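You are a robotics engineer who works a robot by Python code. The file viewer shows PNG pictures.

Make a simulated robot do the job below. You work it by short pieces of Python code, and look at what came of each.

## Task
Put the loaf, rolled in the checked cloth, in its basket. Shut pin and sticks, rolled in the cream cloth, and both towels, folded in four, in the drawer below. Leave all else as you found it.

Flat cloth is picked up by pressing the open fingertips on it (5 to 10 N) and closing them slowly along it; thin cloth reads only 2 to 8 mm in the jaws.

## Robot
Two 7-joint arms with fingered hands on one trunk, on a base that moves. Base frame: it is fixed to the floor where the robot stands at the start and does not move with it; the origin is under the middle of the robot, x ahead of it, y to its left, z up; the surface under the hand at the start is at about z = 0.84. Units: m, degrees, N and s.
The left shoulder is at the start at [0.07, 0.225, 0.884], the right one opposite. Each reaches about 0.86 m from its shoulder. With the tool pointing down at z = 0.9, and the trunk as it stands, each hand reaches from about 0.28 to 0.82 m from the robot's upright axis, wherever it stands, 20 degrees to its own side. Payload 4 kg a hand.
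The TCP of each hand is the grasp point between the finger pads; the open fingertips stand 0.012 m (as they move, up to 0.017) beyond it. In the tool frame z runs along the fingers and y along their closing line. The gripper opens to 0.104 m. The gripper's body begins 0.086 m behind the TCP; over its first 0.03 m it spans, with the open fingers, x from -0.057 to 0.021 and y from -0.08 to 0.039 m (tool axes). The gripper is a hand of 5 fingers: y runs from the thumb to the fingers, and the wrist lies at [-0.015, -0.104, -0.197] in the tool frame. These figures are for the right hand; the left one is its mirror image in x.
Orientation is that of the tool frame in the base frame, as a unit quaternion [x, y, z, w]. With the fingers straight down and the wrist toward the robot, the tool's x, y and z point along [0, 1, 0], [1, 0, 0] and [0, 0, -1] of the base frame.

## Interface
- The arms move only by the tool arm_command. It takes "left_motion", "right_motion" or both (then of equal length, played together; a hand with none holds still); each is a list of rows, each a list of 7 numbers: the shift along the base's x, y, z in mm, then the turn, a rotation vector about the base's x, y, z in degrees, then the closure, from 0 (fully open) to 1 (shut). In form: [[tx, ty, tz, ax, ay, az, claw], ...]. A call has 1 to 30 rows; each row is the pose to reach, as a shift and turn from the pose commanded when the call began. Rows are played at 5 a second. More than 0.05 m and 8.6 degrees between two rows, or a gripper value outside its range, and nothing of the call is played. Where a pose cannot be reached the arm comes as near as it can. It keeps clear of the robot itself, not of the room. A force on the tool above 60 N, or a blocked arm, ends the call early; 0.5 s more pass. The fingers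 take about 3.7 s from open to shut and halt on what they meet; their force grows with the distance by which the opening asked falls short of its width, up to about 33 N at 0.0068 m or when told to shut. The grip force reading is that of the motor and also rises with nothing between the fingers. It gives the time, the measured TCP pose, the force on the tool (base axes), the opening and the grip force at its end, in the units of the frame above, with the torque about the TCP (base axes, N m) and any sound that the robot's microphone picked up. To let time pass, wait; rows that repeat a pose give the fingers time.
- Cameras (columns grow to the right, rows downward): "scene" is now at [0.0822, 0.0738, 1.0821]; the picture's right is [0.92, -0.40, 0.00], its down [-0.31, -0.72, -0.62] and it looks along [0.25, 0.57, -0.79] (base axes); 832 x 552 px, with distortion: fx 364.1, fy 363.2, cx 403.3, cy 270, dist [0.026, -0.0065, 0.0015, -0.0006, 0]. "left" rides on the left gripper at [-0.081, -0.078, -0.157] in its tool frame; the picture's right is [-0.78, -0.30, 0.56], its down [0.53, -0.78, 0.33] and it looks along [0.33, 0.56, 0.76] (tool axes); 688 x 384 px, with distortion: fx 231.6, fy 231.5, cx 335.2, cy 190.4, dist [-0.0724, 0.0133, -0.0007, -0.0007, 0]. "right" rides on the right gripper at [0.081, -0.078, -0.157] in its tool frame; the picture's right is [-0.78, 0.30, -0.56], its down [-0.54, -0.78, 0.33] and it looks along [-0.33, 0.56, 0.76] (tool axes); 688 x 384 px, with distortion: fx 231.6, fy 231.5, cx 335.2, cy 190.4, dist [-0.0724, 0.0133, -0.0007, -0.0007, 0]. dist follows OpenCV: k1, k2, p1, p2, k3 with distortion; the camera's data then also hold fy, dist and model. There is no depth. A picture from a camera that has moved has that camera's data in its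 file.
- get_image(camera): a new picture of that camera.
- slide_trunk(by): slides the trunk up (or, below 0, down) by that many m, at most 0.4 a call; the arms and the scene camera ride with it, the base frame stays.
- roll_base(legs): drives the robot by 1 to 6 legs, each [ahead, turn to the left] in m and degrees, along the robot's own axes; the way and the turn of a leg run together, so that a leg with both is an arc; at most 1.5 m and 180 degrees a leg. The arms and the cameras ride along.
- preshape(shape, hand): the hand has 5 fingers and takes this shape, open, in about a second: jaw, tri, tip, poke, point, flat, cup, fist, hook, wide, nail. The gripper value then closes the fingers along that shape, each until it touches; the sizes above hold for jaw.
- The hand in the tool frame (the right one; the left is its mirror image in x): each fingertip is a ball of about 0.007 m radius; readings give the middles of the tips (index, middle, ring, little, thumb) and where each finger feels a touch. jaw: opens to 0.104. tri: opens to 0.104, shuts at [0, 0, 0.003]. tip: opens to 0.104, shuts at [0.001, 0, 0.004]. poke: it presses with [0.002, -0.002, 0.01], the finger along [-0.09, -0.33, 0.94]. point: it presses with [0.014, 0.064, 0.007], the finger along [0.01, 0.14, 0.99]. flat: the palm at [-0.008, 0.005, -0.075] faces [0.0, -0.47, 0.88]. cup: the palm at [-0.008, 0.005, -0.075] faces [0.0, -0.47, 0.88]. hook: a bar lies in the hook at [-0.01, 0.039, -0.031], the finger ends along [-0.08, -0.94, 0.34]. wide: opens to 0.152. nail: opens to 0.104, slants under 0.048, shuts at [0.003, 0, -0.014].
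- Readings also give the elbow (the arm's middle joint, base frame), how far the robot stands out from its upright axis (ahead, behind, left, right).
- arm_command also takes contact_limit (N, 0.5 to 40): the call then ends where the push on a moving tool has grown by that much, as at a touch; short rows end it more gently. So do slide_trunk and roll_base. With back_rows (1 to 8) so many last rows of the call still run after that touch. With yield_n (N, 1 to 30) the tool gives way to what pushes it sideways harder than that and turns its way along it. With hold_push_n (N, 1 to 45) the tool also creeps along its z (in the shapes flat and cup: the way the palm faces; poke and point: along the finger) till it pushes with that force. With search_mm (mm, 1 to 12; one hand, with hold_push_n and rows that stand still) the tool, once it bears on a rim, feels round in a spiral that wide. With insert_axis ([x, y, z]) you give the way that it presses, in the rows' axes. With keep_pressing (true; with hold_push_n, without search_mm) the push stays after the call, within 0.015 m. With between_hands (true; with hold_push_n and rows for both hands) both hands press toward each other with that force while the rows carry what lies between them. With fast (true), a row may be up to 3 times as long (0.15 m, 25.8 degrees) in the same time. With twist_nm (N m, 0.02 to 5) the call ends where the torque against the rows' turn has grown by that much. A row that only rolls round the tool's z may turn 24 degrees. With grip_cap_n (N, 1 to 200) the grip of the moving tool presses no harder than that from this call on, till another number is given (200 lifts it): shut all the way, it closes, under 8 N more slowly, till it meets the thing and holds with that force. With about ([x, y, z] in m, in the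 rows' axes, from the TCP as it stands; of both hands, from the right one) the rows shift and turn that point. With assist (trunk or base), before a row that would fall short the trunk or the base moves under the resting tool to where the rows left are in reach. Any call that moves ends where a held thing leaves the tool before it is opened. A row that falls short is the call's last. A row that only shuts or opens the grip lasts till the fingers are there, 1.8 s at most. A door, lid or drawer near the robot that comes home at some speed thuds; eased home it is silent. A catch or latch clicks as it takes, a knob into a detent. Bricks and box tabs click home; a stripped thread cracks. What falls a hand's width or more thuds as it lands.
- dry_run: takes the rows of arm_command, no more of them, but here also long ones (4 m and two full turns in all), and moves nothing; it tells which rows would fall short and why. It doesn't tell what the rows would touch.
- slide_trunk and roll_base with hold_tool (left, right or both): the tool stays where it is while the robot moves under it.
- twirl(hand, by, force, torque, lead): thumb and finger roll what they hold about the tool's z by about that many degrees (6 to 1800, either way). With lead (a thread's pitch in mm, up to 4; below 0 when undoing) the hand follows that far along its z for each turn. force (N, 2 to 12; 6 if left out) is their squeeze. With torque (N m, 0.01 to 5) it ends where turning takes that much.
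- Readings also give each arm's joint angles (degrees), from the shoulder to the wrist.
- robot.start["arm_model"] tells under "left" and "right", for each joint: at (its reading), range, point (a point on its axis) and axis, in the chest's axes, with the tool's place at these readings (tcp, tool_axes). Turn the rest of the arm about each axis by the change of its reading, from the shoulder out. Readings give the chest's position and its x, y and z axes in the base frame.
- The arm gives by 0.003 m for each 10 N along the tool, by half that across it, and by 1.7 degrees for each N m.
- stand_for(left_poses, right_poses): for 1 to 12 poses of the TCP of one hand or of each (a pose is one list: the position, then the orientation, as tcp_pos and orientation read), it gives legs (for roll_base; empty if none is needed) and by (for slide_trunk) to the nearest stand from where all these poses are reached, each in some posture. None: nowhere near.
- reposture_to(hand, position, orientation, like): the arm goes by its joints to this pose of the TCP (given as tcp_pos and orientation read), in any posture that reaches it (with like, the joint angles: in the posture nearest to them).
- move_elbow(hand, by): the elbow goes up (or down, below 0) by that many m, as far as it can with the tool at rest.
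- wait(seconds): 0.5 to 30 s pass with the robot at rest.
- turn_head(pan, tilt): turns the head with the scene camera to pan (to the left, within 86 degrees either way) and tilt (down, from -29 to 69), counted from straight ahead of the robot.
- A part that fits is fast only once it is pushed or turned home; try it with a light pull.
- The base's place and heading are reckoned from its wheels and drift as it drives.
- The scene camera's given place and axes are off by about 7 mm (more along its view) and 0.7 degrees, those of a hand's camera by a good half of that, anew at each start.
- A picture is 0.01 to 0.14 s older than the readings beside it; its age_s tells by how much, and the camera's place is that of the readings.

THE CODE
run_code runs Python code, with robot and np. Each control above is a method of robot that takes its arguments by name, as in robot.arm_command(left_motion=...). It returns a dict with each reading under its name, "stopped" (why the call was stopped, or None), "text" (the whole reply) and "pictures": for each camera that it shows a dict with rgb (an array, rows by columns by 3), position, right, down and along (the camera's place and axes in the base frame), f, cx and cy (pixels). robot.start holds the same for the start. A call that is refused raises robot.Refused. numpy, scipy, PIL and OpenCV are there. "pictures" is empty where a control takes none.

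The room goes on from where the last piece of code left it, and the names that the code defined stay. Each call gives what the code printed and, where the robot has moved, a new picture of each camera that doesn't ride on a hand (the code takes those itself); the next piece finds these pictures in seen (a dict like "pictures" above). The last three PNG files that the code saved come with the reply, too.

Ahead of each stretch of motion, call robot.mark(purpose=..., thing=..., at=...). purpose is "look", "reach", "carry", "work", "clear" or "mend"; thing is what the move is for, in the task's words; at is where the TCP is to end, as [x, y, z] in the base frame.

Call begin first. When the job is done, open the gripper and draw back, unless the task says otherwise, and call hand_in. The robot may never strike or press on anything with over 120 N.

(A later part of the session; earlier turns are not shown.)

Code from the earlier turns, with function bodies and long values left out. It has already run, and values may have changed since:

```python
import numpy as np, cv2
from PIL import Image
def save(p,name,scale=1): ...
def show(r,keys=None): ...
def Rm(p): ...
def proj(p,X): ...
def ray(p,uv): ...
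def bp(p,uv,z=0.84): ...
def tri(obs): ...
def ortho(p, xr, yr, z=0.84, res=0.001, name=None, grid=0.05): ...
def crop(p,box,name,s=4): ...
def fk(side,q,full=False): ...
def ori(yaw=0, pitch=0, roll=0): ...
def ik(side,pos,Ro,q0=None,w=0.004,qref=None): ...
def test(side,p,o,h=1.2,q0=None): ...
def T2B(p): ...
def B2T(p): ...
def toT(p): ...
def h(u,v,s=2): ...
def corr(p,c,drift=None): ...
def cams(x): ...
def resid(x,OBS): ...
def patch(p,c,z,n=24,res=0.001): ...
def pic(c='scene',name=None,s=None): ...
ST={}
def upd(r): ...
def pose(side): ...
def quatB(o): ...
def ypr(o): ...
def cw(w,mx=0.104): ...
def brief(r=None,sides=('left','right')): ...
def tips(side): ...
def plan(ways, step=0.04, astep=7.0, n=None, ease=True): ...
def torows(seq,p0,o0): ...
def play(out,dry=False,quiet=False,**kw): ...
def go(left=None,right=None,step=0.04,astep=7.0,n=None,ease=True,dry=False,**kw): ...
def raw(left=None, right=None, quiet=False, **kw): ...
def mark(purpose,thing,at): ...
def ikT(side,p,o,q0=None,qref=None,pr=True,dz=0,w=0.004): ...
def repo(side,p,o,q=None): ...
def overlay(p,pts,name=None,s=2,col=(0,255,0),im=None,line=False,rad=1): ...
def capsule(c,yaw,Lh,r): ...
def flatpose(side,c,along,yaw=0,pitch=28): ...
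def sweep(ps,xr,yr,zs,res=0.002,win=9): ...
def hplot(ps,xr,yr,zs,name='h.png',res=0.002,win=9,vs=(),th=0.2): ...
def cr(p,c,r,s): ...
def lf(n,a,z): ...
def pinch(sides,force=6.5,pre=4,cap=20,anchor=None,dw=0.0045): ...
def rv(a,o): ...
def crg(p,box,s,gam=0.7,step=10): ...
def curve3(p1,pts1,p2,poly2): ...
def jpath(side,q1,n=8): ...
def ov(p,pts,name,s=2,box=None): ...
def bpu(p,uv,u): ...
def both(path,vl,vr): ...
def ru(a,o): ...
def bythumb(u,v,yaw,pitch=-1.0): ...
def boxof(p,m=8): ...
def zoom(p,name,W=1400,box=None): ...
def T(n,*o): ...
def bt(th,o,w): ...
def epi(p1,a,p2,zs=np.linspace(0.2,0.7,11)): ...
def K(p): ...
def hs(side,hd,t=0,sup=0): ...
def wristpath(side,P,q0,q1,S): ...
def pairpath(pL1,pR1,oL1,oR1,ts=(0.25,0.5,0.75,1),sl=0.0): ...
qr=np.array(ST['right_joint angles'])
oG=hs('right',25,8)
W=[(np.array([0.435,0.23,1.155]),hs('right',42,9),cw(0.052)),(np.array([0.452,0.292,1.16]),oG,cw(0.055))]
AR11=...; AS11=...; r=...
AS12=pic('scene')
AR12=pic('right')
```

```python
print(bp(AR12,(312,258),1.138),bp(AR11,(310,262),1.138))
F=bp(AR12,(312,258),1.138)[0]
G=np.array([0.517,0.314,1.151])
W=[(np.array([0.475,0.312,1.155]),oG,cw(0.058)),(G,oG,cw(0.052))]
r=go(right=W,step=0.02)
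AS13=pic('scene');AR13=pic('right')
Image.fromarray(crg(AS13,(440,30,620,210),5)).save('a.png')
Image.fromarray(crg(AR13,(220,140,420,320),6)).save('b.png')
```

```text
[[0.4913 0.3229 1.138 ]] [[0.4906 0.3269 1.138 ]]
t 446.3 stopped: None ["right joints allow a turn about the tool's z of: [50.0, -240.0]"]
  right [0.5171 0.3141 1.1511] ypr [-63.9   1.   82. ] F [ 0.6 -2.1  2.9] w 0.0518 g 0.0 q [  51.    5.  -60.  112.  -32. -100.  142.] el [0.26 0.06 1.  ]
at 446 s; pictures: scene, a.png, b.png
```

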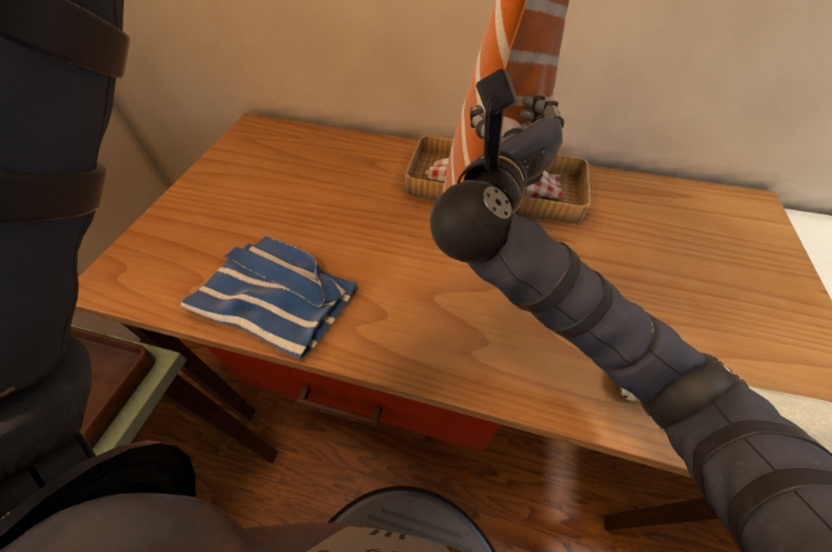

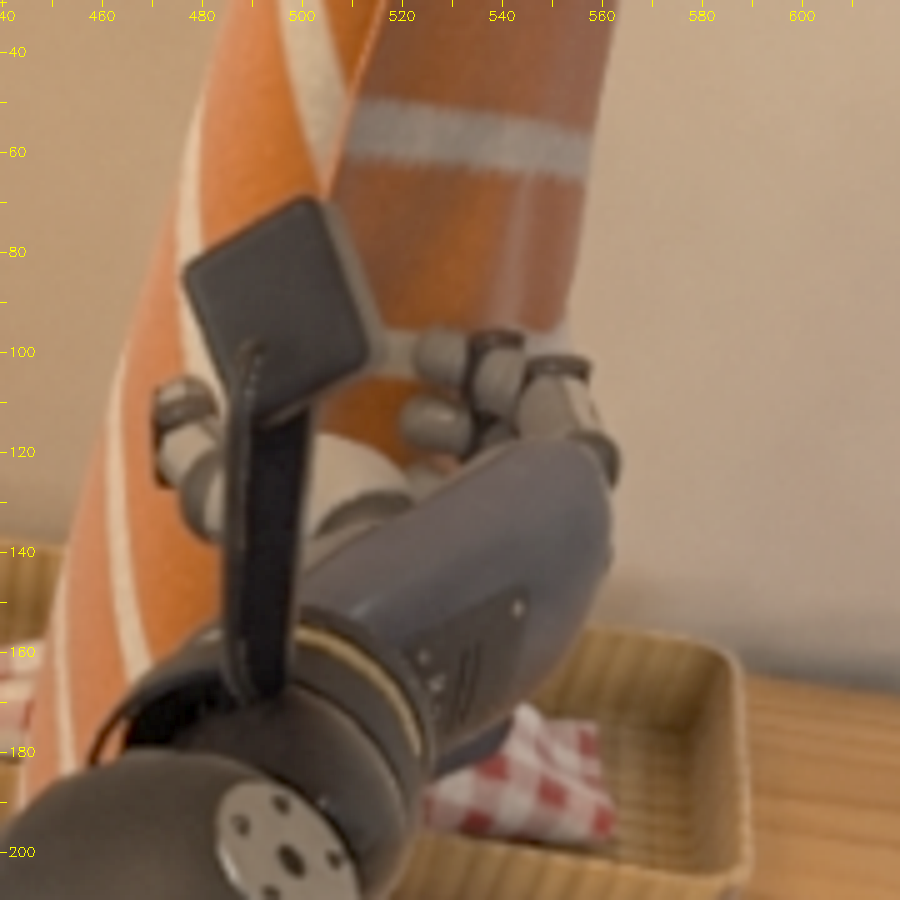

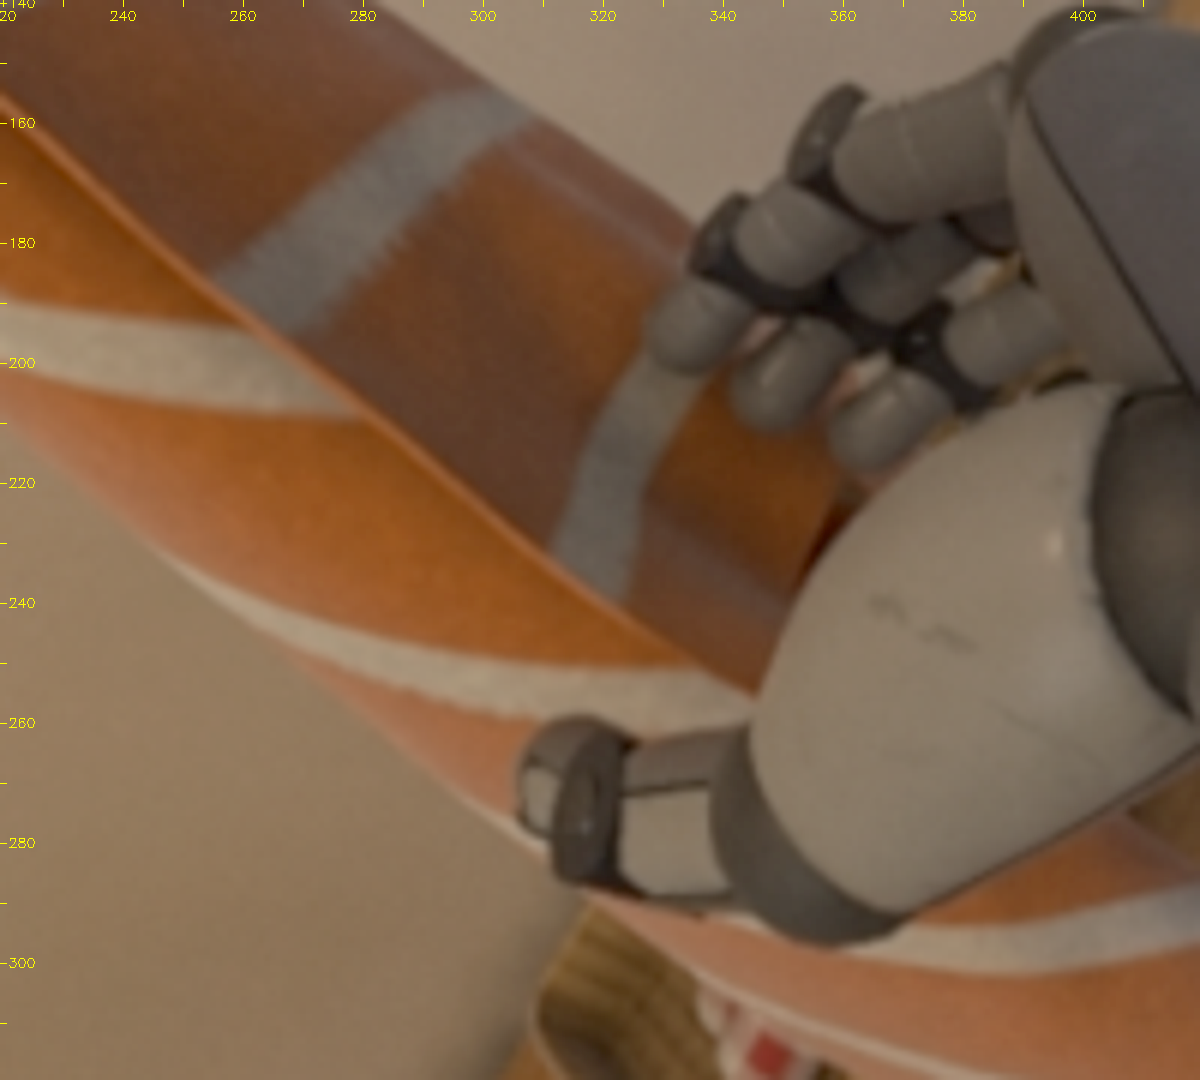

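```python
p,o=pose('right')
E1=bp(AR13,(317.5,236),1.170)[0];E1b=T('s1',(AR12,(284,241)),(AR13,(317.5,236)))
print(np.round(E1,3),np.round(o.T@(E1-p),4),np.round(o.T@(E1b-p),4))
dz=-0.020-(o.T@(E1-p))[2]
print(dz)
adv=max(0,-dz)*o[:,2] if dz<-0.002 else np.zeros(3)
r=raw(right=[list(adv)+[cw(0.036)],list(adv)+[cw(0.018)],list(adv)+[1],list(adv)+[1],list(adv)+[1]],grip_cap_n=20)
AR14=pic('right');Image.fromarray(crg(AR14,(220,140,420,320),6)).save('b.png')
print(ST['right_fingertips'])
```

```text
s1 [0.5015 0.3237 1.1689] [0. 0.]
[0.499 0.324 1.17 ] [ 0.0171 -0.0163 -0.0144] [ 0.0162 -0.0154 -0.0124]
-0.005577439551066092
t 449.4 stopped: None ['left_mean force: [0.95, -1.51, 0.5]', 'right_mean force: [1.11, -1.95, 2.98]', "right joints allow a turn about the tool's z of: [50.0, -240.0]"]
  right [0.5223 0.316  1.1504] ypr [-63.9   1.   82. ] F [ 0.7 -2.2  3. ] w 0.0 g 19.9 q [  51.    5.  -60.  111.  -32. -100.  142.] el [0.26 0.06 1.  ]
[[0.0067, 0.0024, 0.0042], [-0.011, 0.0012, 0.0031], [-0.028, -0.0003, 0.0002], [-0.042, 0.0023, -0.0121], [0.001, -0.0077, 0.0041]]
at 450 s; pictures: scene, b.png
```

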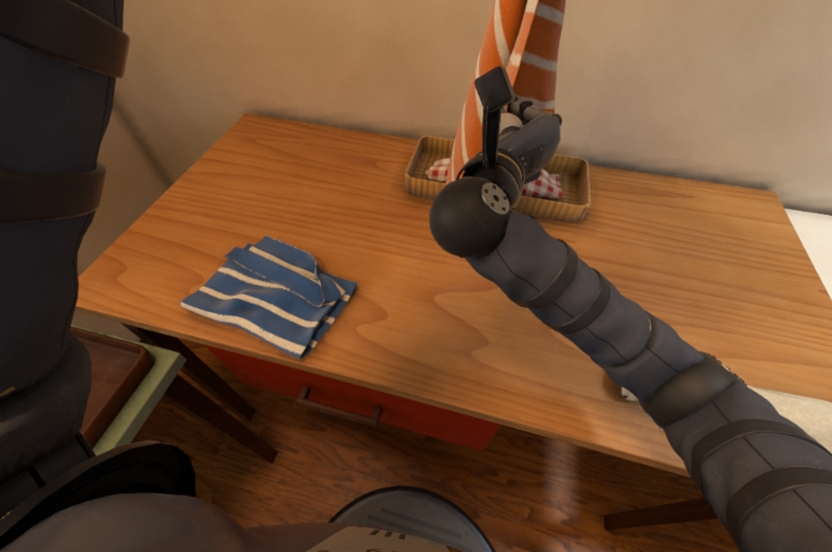

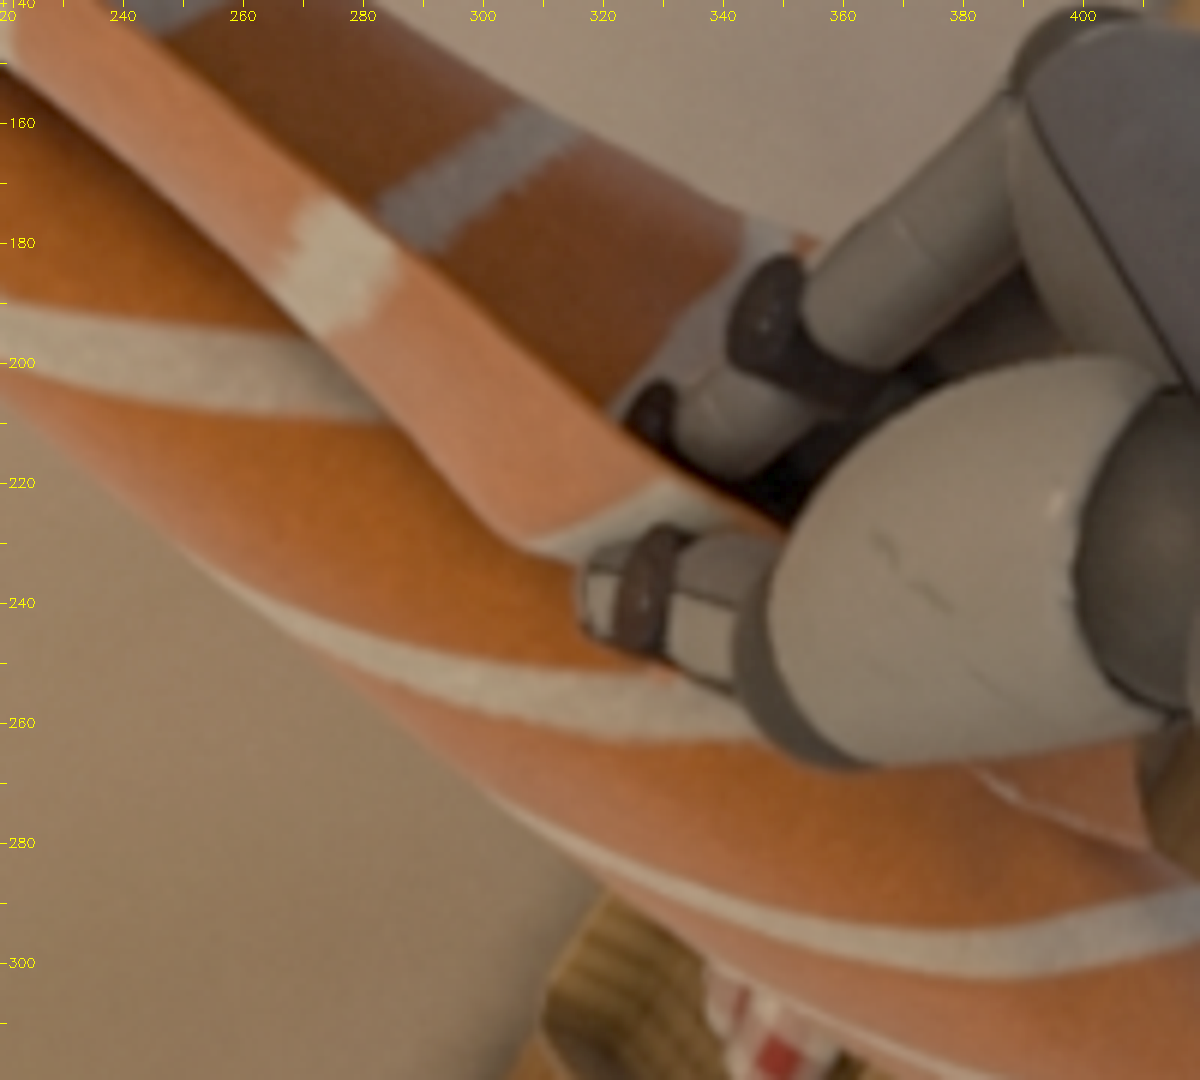

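```python
vl,vr=0.450,0.120
WL=[(np.array([0.585,0.33,1.48]),ori(22,48),1),(np.array([0.595,0.38,1.465]),ori(10,45),1),(np.array([0.605,0.425,1.43]),ori(-2,40),1),(np.array([0.61,vl,1.385]),ori(-10,35),1)]
o2=ru(60,ori(-15,10));o3=ru(30,ori(0,25))
WR=[(np.array([0.535,0.225,1.185]),hs('right',50,12),1),(np.array([0.565,0.15,1.245]),o2,1),(np.array([0.595,0.122,1.32]),o3,1),(np.array([0.61,vr,1.385]),ori(10,35),1)]
out=plan({'left':WL,'right':WR},0.03,6)
print(np.round([np.linalg.norm(a[0]-b[0]) for a,b in zip(out['left'],out['right'])],3))
r=play(out,dry=True)
if 'every row' in r['text']:
    mark('work','orange towel',[0.61,vr,1.385])
    r=play(out)
    AS15=pic('scene','AS15.png');AL15=pic('left','AL15.png');AR15=pic('right','AR15.png')
```

```text
[0.333 0.328 0.323 0.32  0.318 0.316 0.316 0.316 0.316 0.318 0.319 0.32  0.32  0.32  0.321 0.322 0.322 0.323 0.323 0.322 0.322 0.323 0.325 0.327
 0.329 0.33 ]
26 rows; every row is in reach
left fingertips at the last pose, as now bent (base frame): [[0.51, 0.56, 1.384], [0.508, 0.579, 1.383], [0.502, 0.595, 1.385], [0.496, 0.61, 1.397], [0.5, 0.568, 1.379]]
right fingertips at the last pose, as now bent (base frame): [[0.573, 0.253, 1.383], [0.577, 0.235, 1.382], [0.581, 0.219, 1.385], [0.582, 0.204, 1.395], [0.567, 0.244, 1.377]]
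t 456.4 stopped: None ["left joints allow a turn about the tool's z of: [90.0, -110.0]", "right joints allow a turn about the tool's z of: [110.0, -80.0]"]
  left [0.6105 0.4505 1.3847] ypr [-10.2  34.9   0.1] F [ 0.6 -1.4  2.2] w 0.0 g 19.9 q [124.  38. -90.  84.  68. -58.  46.] el [0.23 0.71 1.36]
  right [0.6099 0.1205 1.3843] ypr [10.  35.1  0.4] F [-0.4 -0.4  2.5] w 0.0 g 19.9 q [101.  34. -53.  83.  53. -74.  32.] el [ 0.27 -0.1   1.27]
at 458 s; pictures: scene, AS15.png, AL15.png, AR15.png
```

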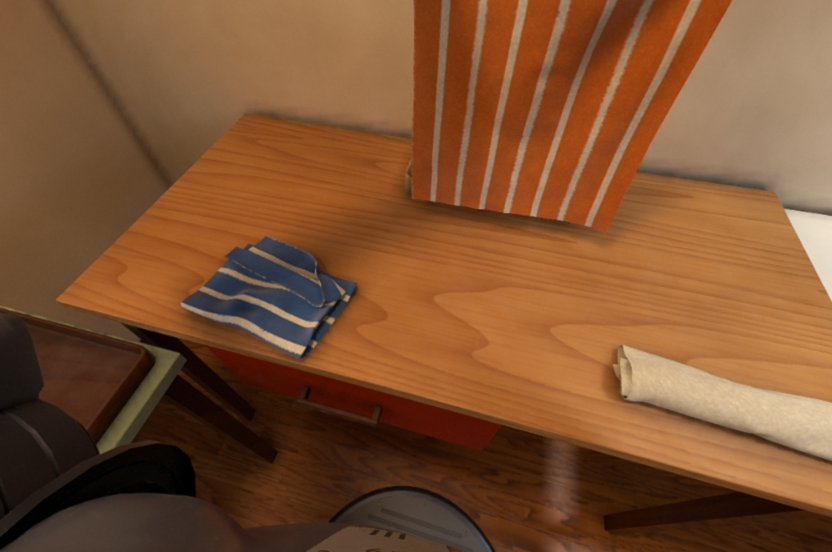

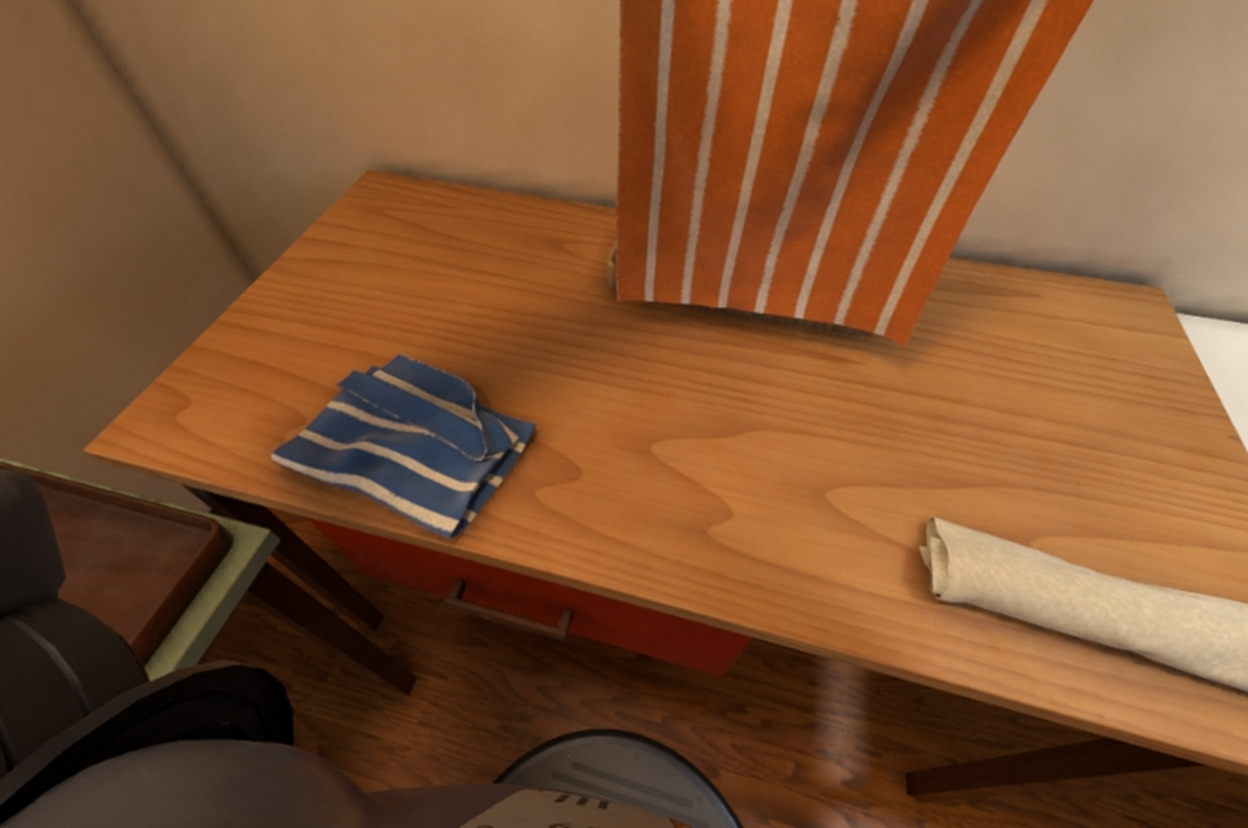

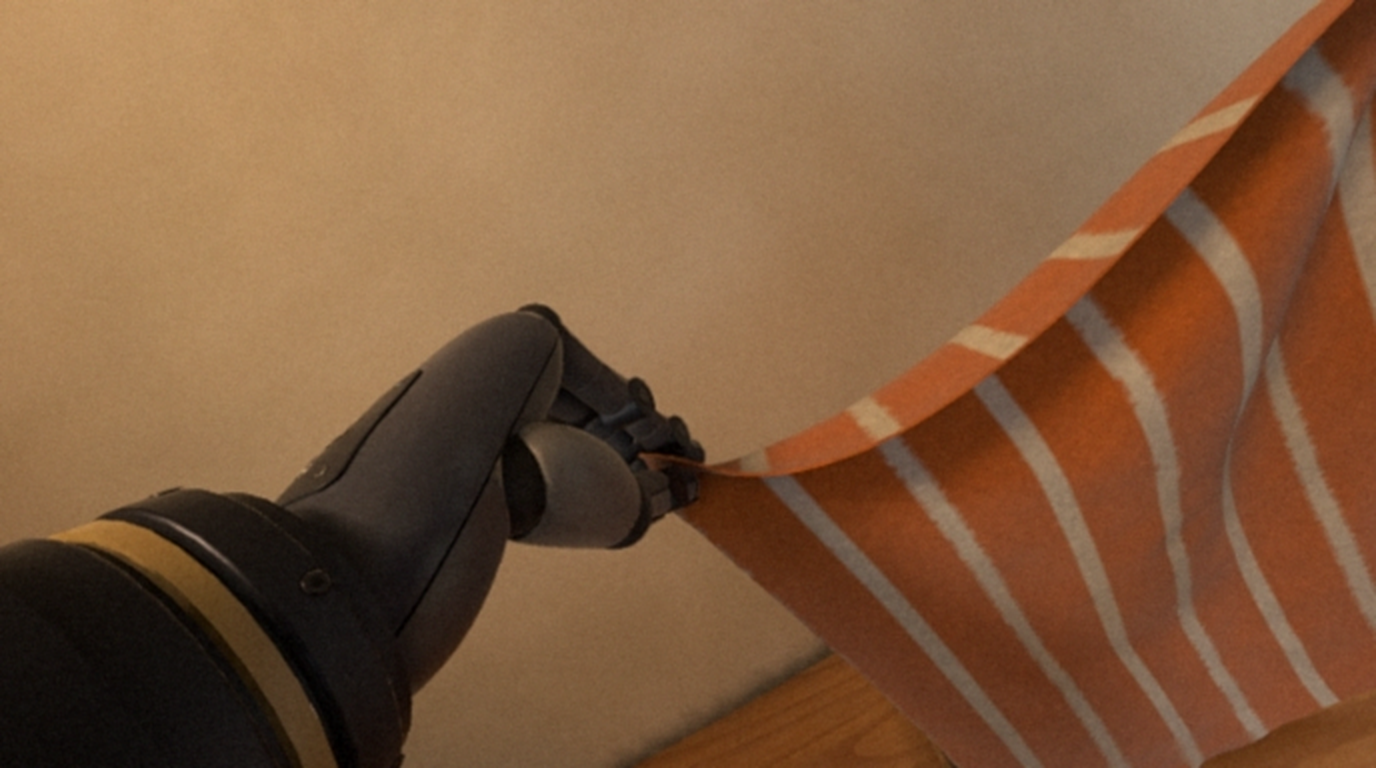

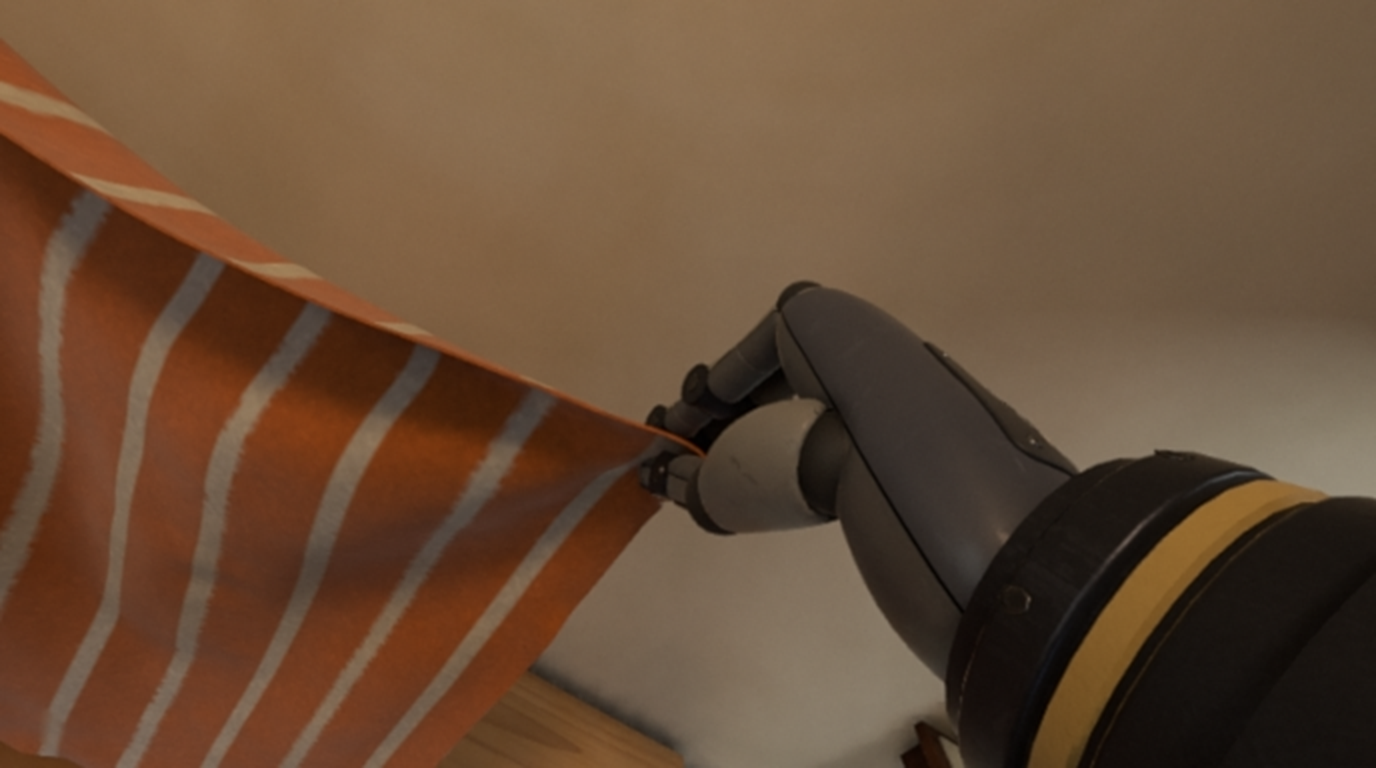

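```python
for u_ in (0.60,0.62,0.64):
    print(u_,np.round(bpu(AS15,[h(618,301,1.5),h(760,312,1.5),h(905,346,1.5)],u_),3))
# stripe ends at the top edge
L_=[(762,476),(888,438),(1012,356),(1132,235),(1252,103)]
print(proj(AL15,pose('right')[0])*2)
a=T('s4',(AL15,h(1130,235)),(AR15,h(205,256)));b=T('s3',(AL15,h(1012,356)),(AR15,h(90,187)));c=T('s5',(AL15,h(1252,103)),(AR15,h(320,305)))
b1=T('b7',(AS15,h(880,334,1.5)),(AL15,h(1330,703)))
b1=T('b5',(AS15,h(800,318,1.5)),(AL15,h(1330,703)))
b1=T('b4',(AS15,h(760,312,1.5)),(AL15,h(1258,738)))
```

```text
0.6 [[0.6   0.453 0.897]
 [0.6   0.268 0.92 ]
 [0.6   0.089 0.904]]
0.62 [[0.62  0.458 0.878]
 [0.62  0.266 0.902]
 [0.62  0.081 0.886]]
0.64 [[0.64  0.463 0.86 ]
 [0.64  0.264 0.884]
 [0.64  0.072 0.868]]
[[-20000. -20000.]]
s4 [0.5722 0.2809 1.3712] [0.0025 0.0025]
s3 [0.5787 0.3276 1.3589] [0.0004 0.0004]
s5 [0.5671 0.2412 1.3855] [0.0034 0.0034]
b7 [0.6157 0.1637 0.8946] [0.0467 0.0467]
b5 [0.6124 0.217  0.9098] [0.0002 0.0002]
b4 [0.6115 0.2683 0.909 ] [0.0014 0.0014]
at 458 s; pictures: none, as the robot has not moved
```

```python
vl,vr=0.462,0.124
path=[(0.605,1.355,5,28),(0.575,1.32,2,22),(0.53,1.28,0,18),(0.45,1.20,0,12),(0.38,1.13,0,8),(0.335,1.08,0,5)]
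a,b=both(path,vl,vr)
r=go(left=a,right=b,step=0.025,dry=True)
if 'every row' in r['text']:
    mark('work','orange towel',[0.335,vr,1.08])
    r=go(left=a,right=b,step=0.025)
    AS16=pic('scene','AS16.png');AL16=pic('left','AL16.png');AR16=pic('right','AR16.png')
```

```text
21 rows; left hand would fall short: row 20, 21 (row 20: joint 4 at its end (1 is at the shoulder); short by 0.005 m and 0.0 degrees; the last pose is in reach with the trunk moved by -0.05 m; with assist the robot looks for a place from which the rows are in reach)
right hand would fall short: row 21 (row 21: joint 4 at its end (1 is at the shoulder); short by 0.01 m and 0.0 degrees; the last pose is in reach with the trunk moved by -0.05 m; with assist the robot looks for a place from which the rows are in reach)
left fingertips at the last pose, as now bent (base frame): [[0.238, 0.515, 1.076], [0.232, 0.533, 1.076], [0.225, 0.548, 1.081], [0.223, 0.563, 1.094], [0.226, 0.521, 1.077]]
right fingertips at the last pose, as now bent (base frame): [[0.304, 0.199, 1.077], [0.304, 0.179, 1.077], [0.307, 0.163, 1.08], [0.311, 0.15, 1.093], [0.298, 0.189, 1.077]]
at 458 s; pictures: scene
```

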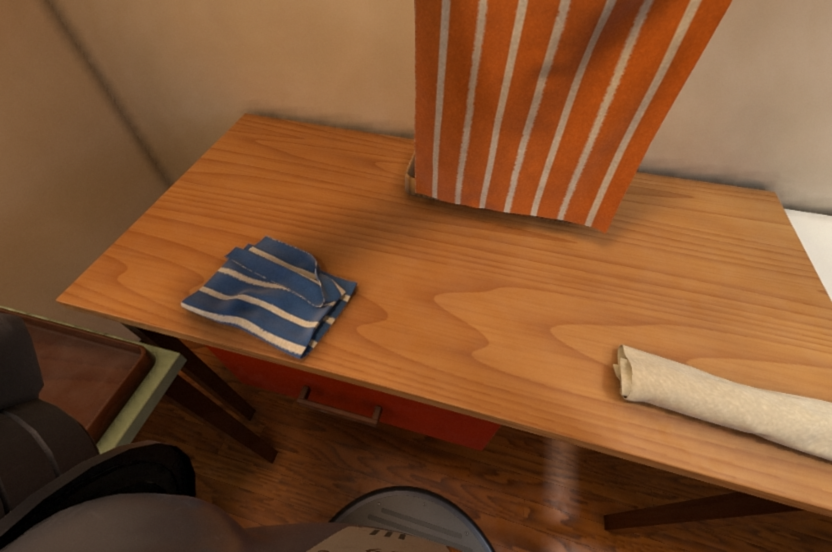

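```python
path=[(0.612,1.355,5,28),(0.585,1.32,2,20),(0.54,1.28,0,14),(0.46,1.20,0,5),(0.39,1.13,0,-2),(0.342,1.082,0,-7)]
a,b=both(path,vl,vr)
r=go(left=a,right=b,step=0.025,dry=True)
if 'every row' in r['text']:
    mark('work','orange towel',[0.342,vr,1.082])
    r=go(left=a,right=b,step=0.025)
    AS16=pic('scene','AS16.png');AL16=pic('left','AL16.png');AR16=pic('right','AR16.png')
```

```text
21 rows; every row is in reach
left fingertips at the last pose, as now bent (base frame): [[0.244, 0.517, 1.077], [0.238, 0.535, 1.077], [0.232, 0.55, 1.083], [0.232, 0.565, 1.095], [0.233, 0.522, 1.08]]
right fingertips at the last pose, as now bent (base frame): [[0.31, 0.201, 1.078], [0.31, 0.18, 1.079], [0.314, 0.165, 1.082], [0.32, 0.152, 1.094], [0.304, 0.19, 1.08]]
t 462.8 stopped: None ["left joints allow a turn about the tool's z of: [240.0, -130.0]", "right joints allow a turn about the tool's z of: [130.0, -230.0]"]
  left [0.3417 0.4619 1.0821] ypr [ 0.3 -6.9  0.3] F [0.1 0.4 1.8] w 0.0 g 20.3 q [ 119.   53. -101.  136.   81.  -83.   84.] el [0.19 0.78 1.3 ]
  right [0.3421 0.1236 1.0819] ypr [-0.1 -6.8 -0.4] F [-0.   0.4 -0.8] w 0.0 g 20.3 q [  84.   53.  -62.  135.   73. -103.   75.] el [ 0.21 -0.18  1.19]
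at 464 s; pictures: scene, AS16.png, AL16.png, AR16.png
```

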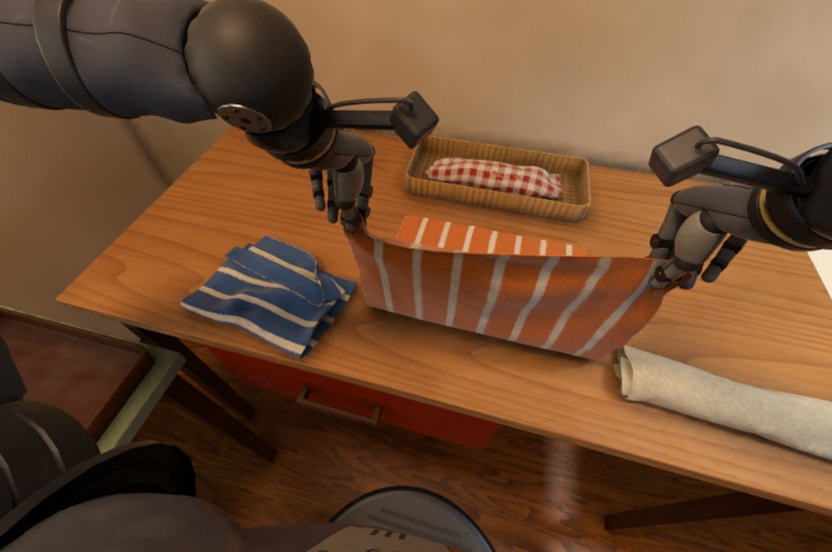

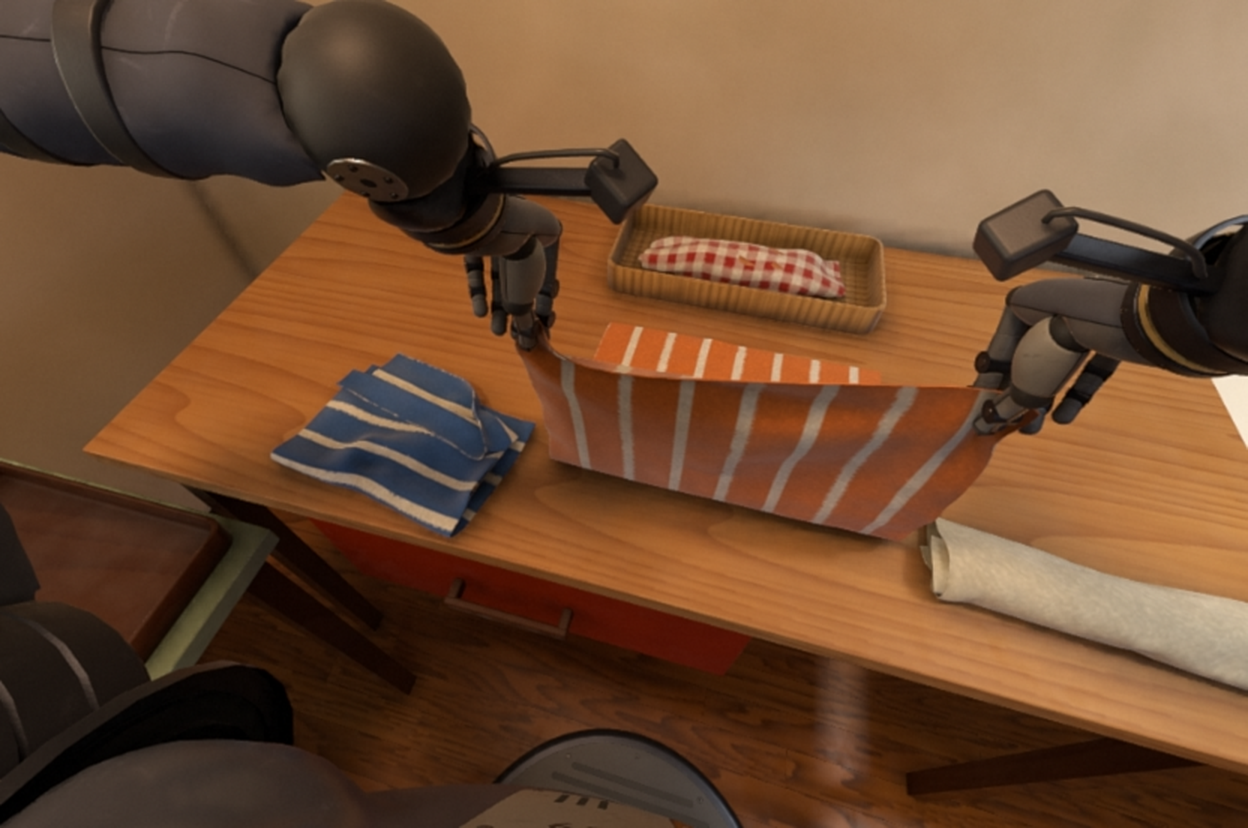

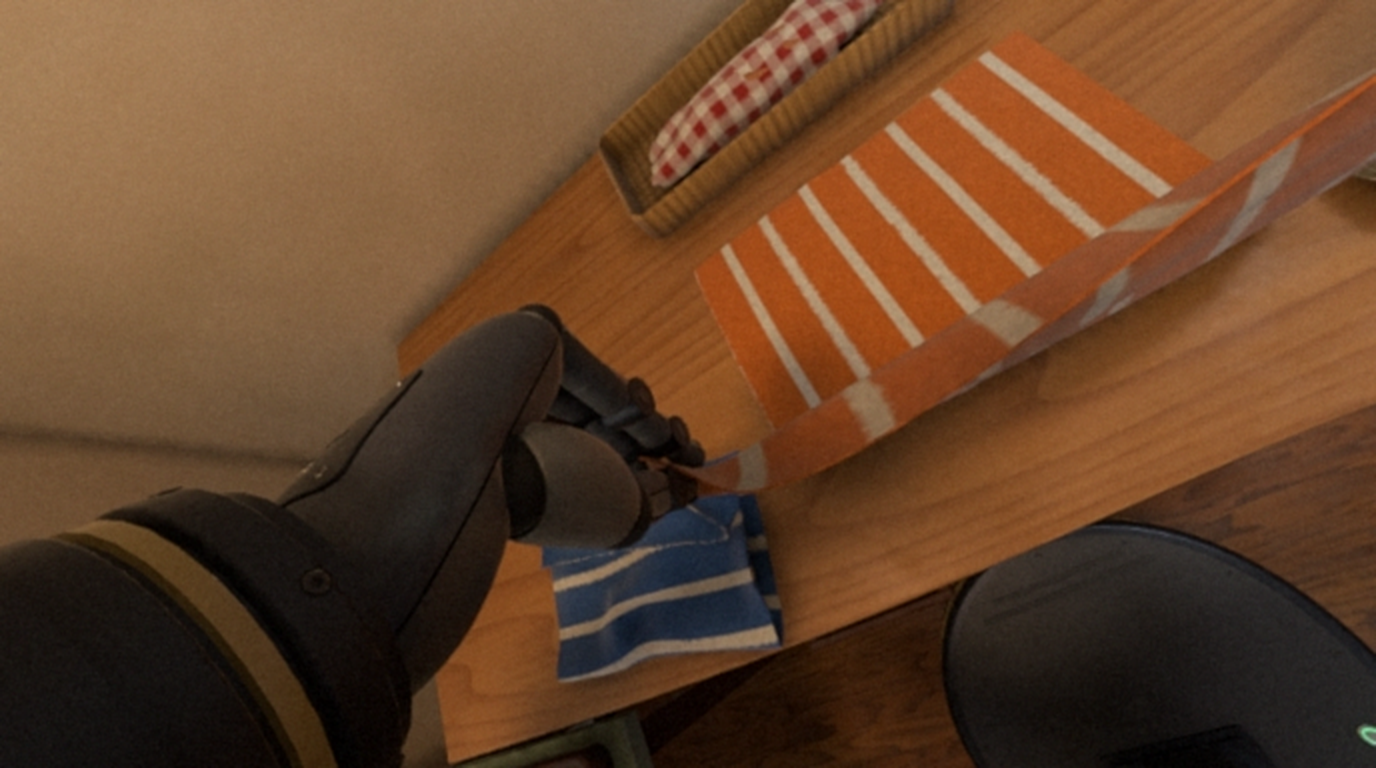

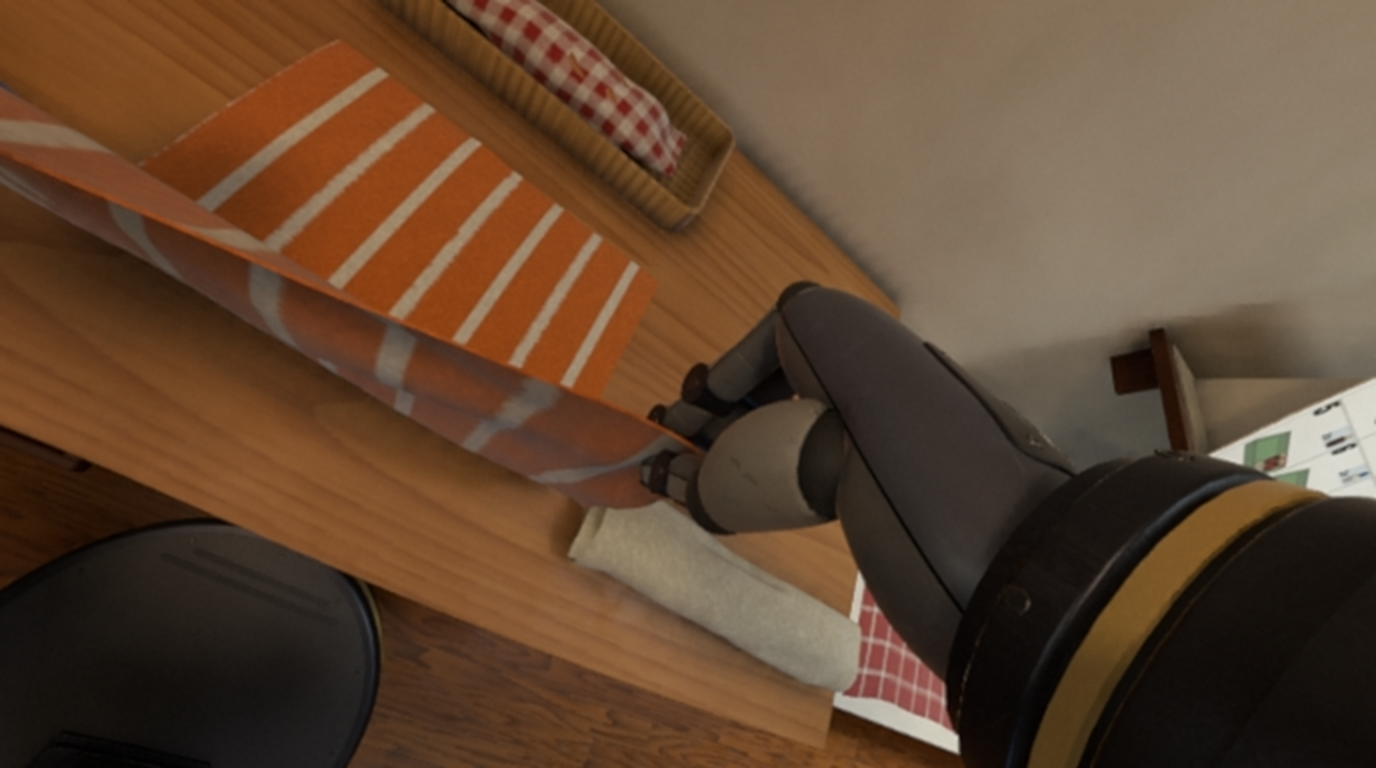

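```python
cL=T('far left',(AL16,h(696,273)),(AR16,h(338,40)));cR=T('far right',(AL16,h(1016,32)),(AR16,h(657,283)))
print(bp(AL16,[h(696,273),h(1016,32)],0.843),bp(AR16,[h(338,40),h(657,283)],0.843),bp(AS16,[h(610,323,1.5),h(876,371,1.5)],0.843))
print(bp(AL16,[h(774,428),h(1213,161)],0.843),bp(AR16,[h(140,165),h(601,398)],0.843))
for s in ('left','right'): print(s,ST[s+'_fingertips'])
# where the stripes meet the top edge relative to the hands
for p,pts in ((AL16,[(752,488),(880,436)]),(AR16,[(672,438),(545,385)])):
    print(np.round(bp(p,[h(*x) for x in pts],1.098),3))
print(np.round(bp(AL16,[h(727,248),h(765,219),h(938,92),h(986,55)],0.843),3))
```

```text
far left [0.6083 0.4668 0.8418] [0.001 0.001]
far right [0.6099 0.0958 0.8384] [0.0006 0.0006]
[[0.6061 0.4664 0.843 ]
 [0.6071 0.0987 0.843 ]] [[0.6087 0.4664 0.843 ]
 [0.6054 0.0972 0.843 ]] [[0.6083 0.4662 0.843 ]
 [0.6083 0.1005 0.843 ]]
[[0.4082 0.4713 0.843 ]
 [0.409  0.0971 0.843 ]] [[0.413  0.4721 0.843 ]
 [0.452  0.0948 0.843 ]]
left [[-0.0076, 0.0037, 0.0056], [0.0117, 0.0035, 0.005], [0.0279, -0.0007, 0.0001], [0.0434, 0.0016, -0.0128], [0.0007, -0.0049, 0.0037]]
right [[0.0079, 0.004, 0.0048], [-0.0114, 0.0012, 0.0032], [-0.028, -0.0003, 0.0002], [-0.042, 0.0023, -0.0121], [-0.0006, -0.0037, 0.0022]]
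[[0.316 0.43  1.098]
 [0.311 0.385 1.098]]
[[0.346 0.132 1.098]
 [0.338 0.184 1.098]]
[[0.608 0.423 0.843]
 [0.608 0.374 0.843]
 [0.605 0.178 0.843]
 [0.606 0.128 0.843]]
at 464 s; pictures: none, as the robot has not moved
```

```python
vl,vr=0.457,0.116
path=[(0.395,1.052,-2,-10),(0.455,1.0,-4,-13),(0.515,0.942,-5,-16),(0.555,0.90,-5,-18),(0.575,0.876,-5,-18)]
a,b=both(path,vl,vr)
r=go(left=a,right=b,step=0.022,dry=True)
if 'every row' in r['text']:
    mark('work','orange towel',[0.575,vr,0.876])
    r=go(left=a,right=b,step=0.022)
    AS17=pic('scene','AS17.png');AL17=pic('left','AL17.png');AR17=pic('right','AR17.png')
```

```text
18 rows; every row is in reach
left fingertips at the last pose, as now bent (base frame): [[0.471, 0.56, 0.871], [0.465, 0.578, 0.871], [0.459, 0.593, 0.876], [0.46, 0.609, 0.888], [0.461, 0.566, 0.875]]
right fingertips at the last pose, as now bent (base frame): [[0.539, 0.241, 0.87], [0.539, 0.221, 0.873], [0.541, 0.205, 0.876], [0.548, 0.192, 0.887], [0.533, 0.232, 0.876]]
t 467.8 stopped: None ["left joints allow a turn about the tool's z of: [80.0, -70.0]", "right joints allow a turn about the tool's z of: [70.0, -70.0]"]
  left [0.5752 0.4568 0.8759] ypr [  4.8 -18.2  -0.3] F [-1.1  1.6  0.7] w 0.0 g 20.2 q [  89.   27. -108.   70.   80.  -60.   54.] el [0.31 0.66 1.19]
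  right [0.5745 0.1163 0.8766] ypr [ -4.7 -18.1   0.3] F [-1.   1.1 -1.4] w 0.0 g 19.8 q [ 70.  29. -74.  69.  59. -75.  44.] el [ 0.28 -0.07  1.11]
at 468 s; pictures: scene, AS17.png, AL17.png, AR17.png
```

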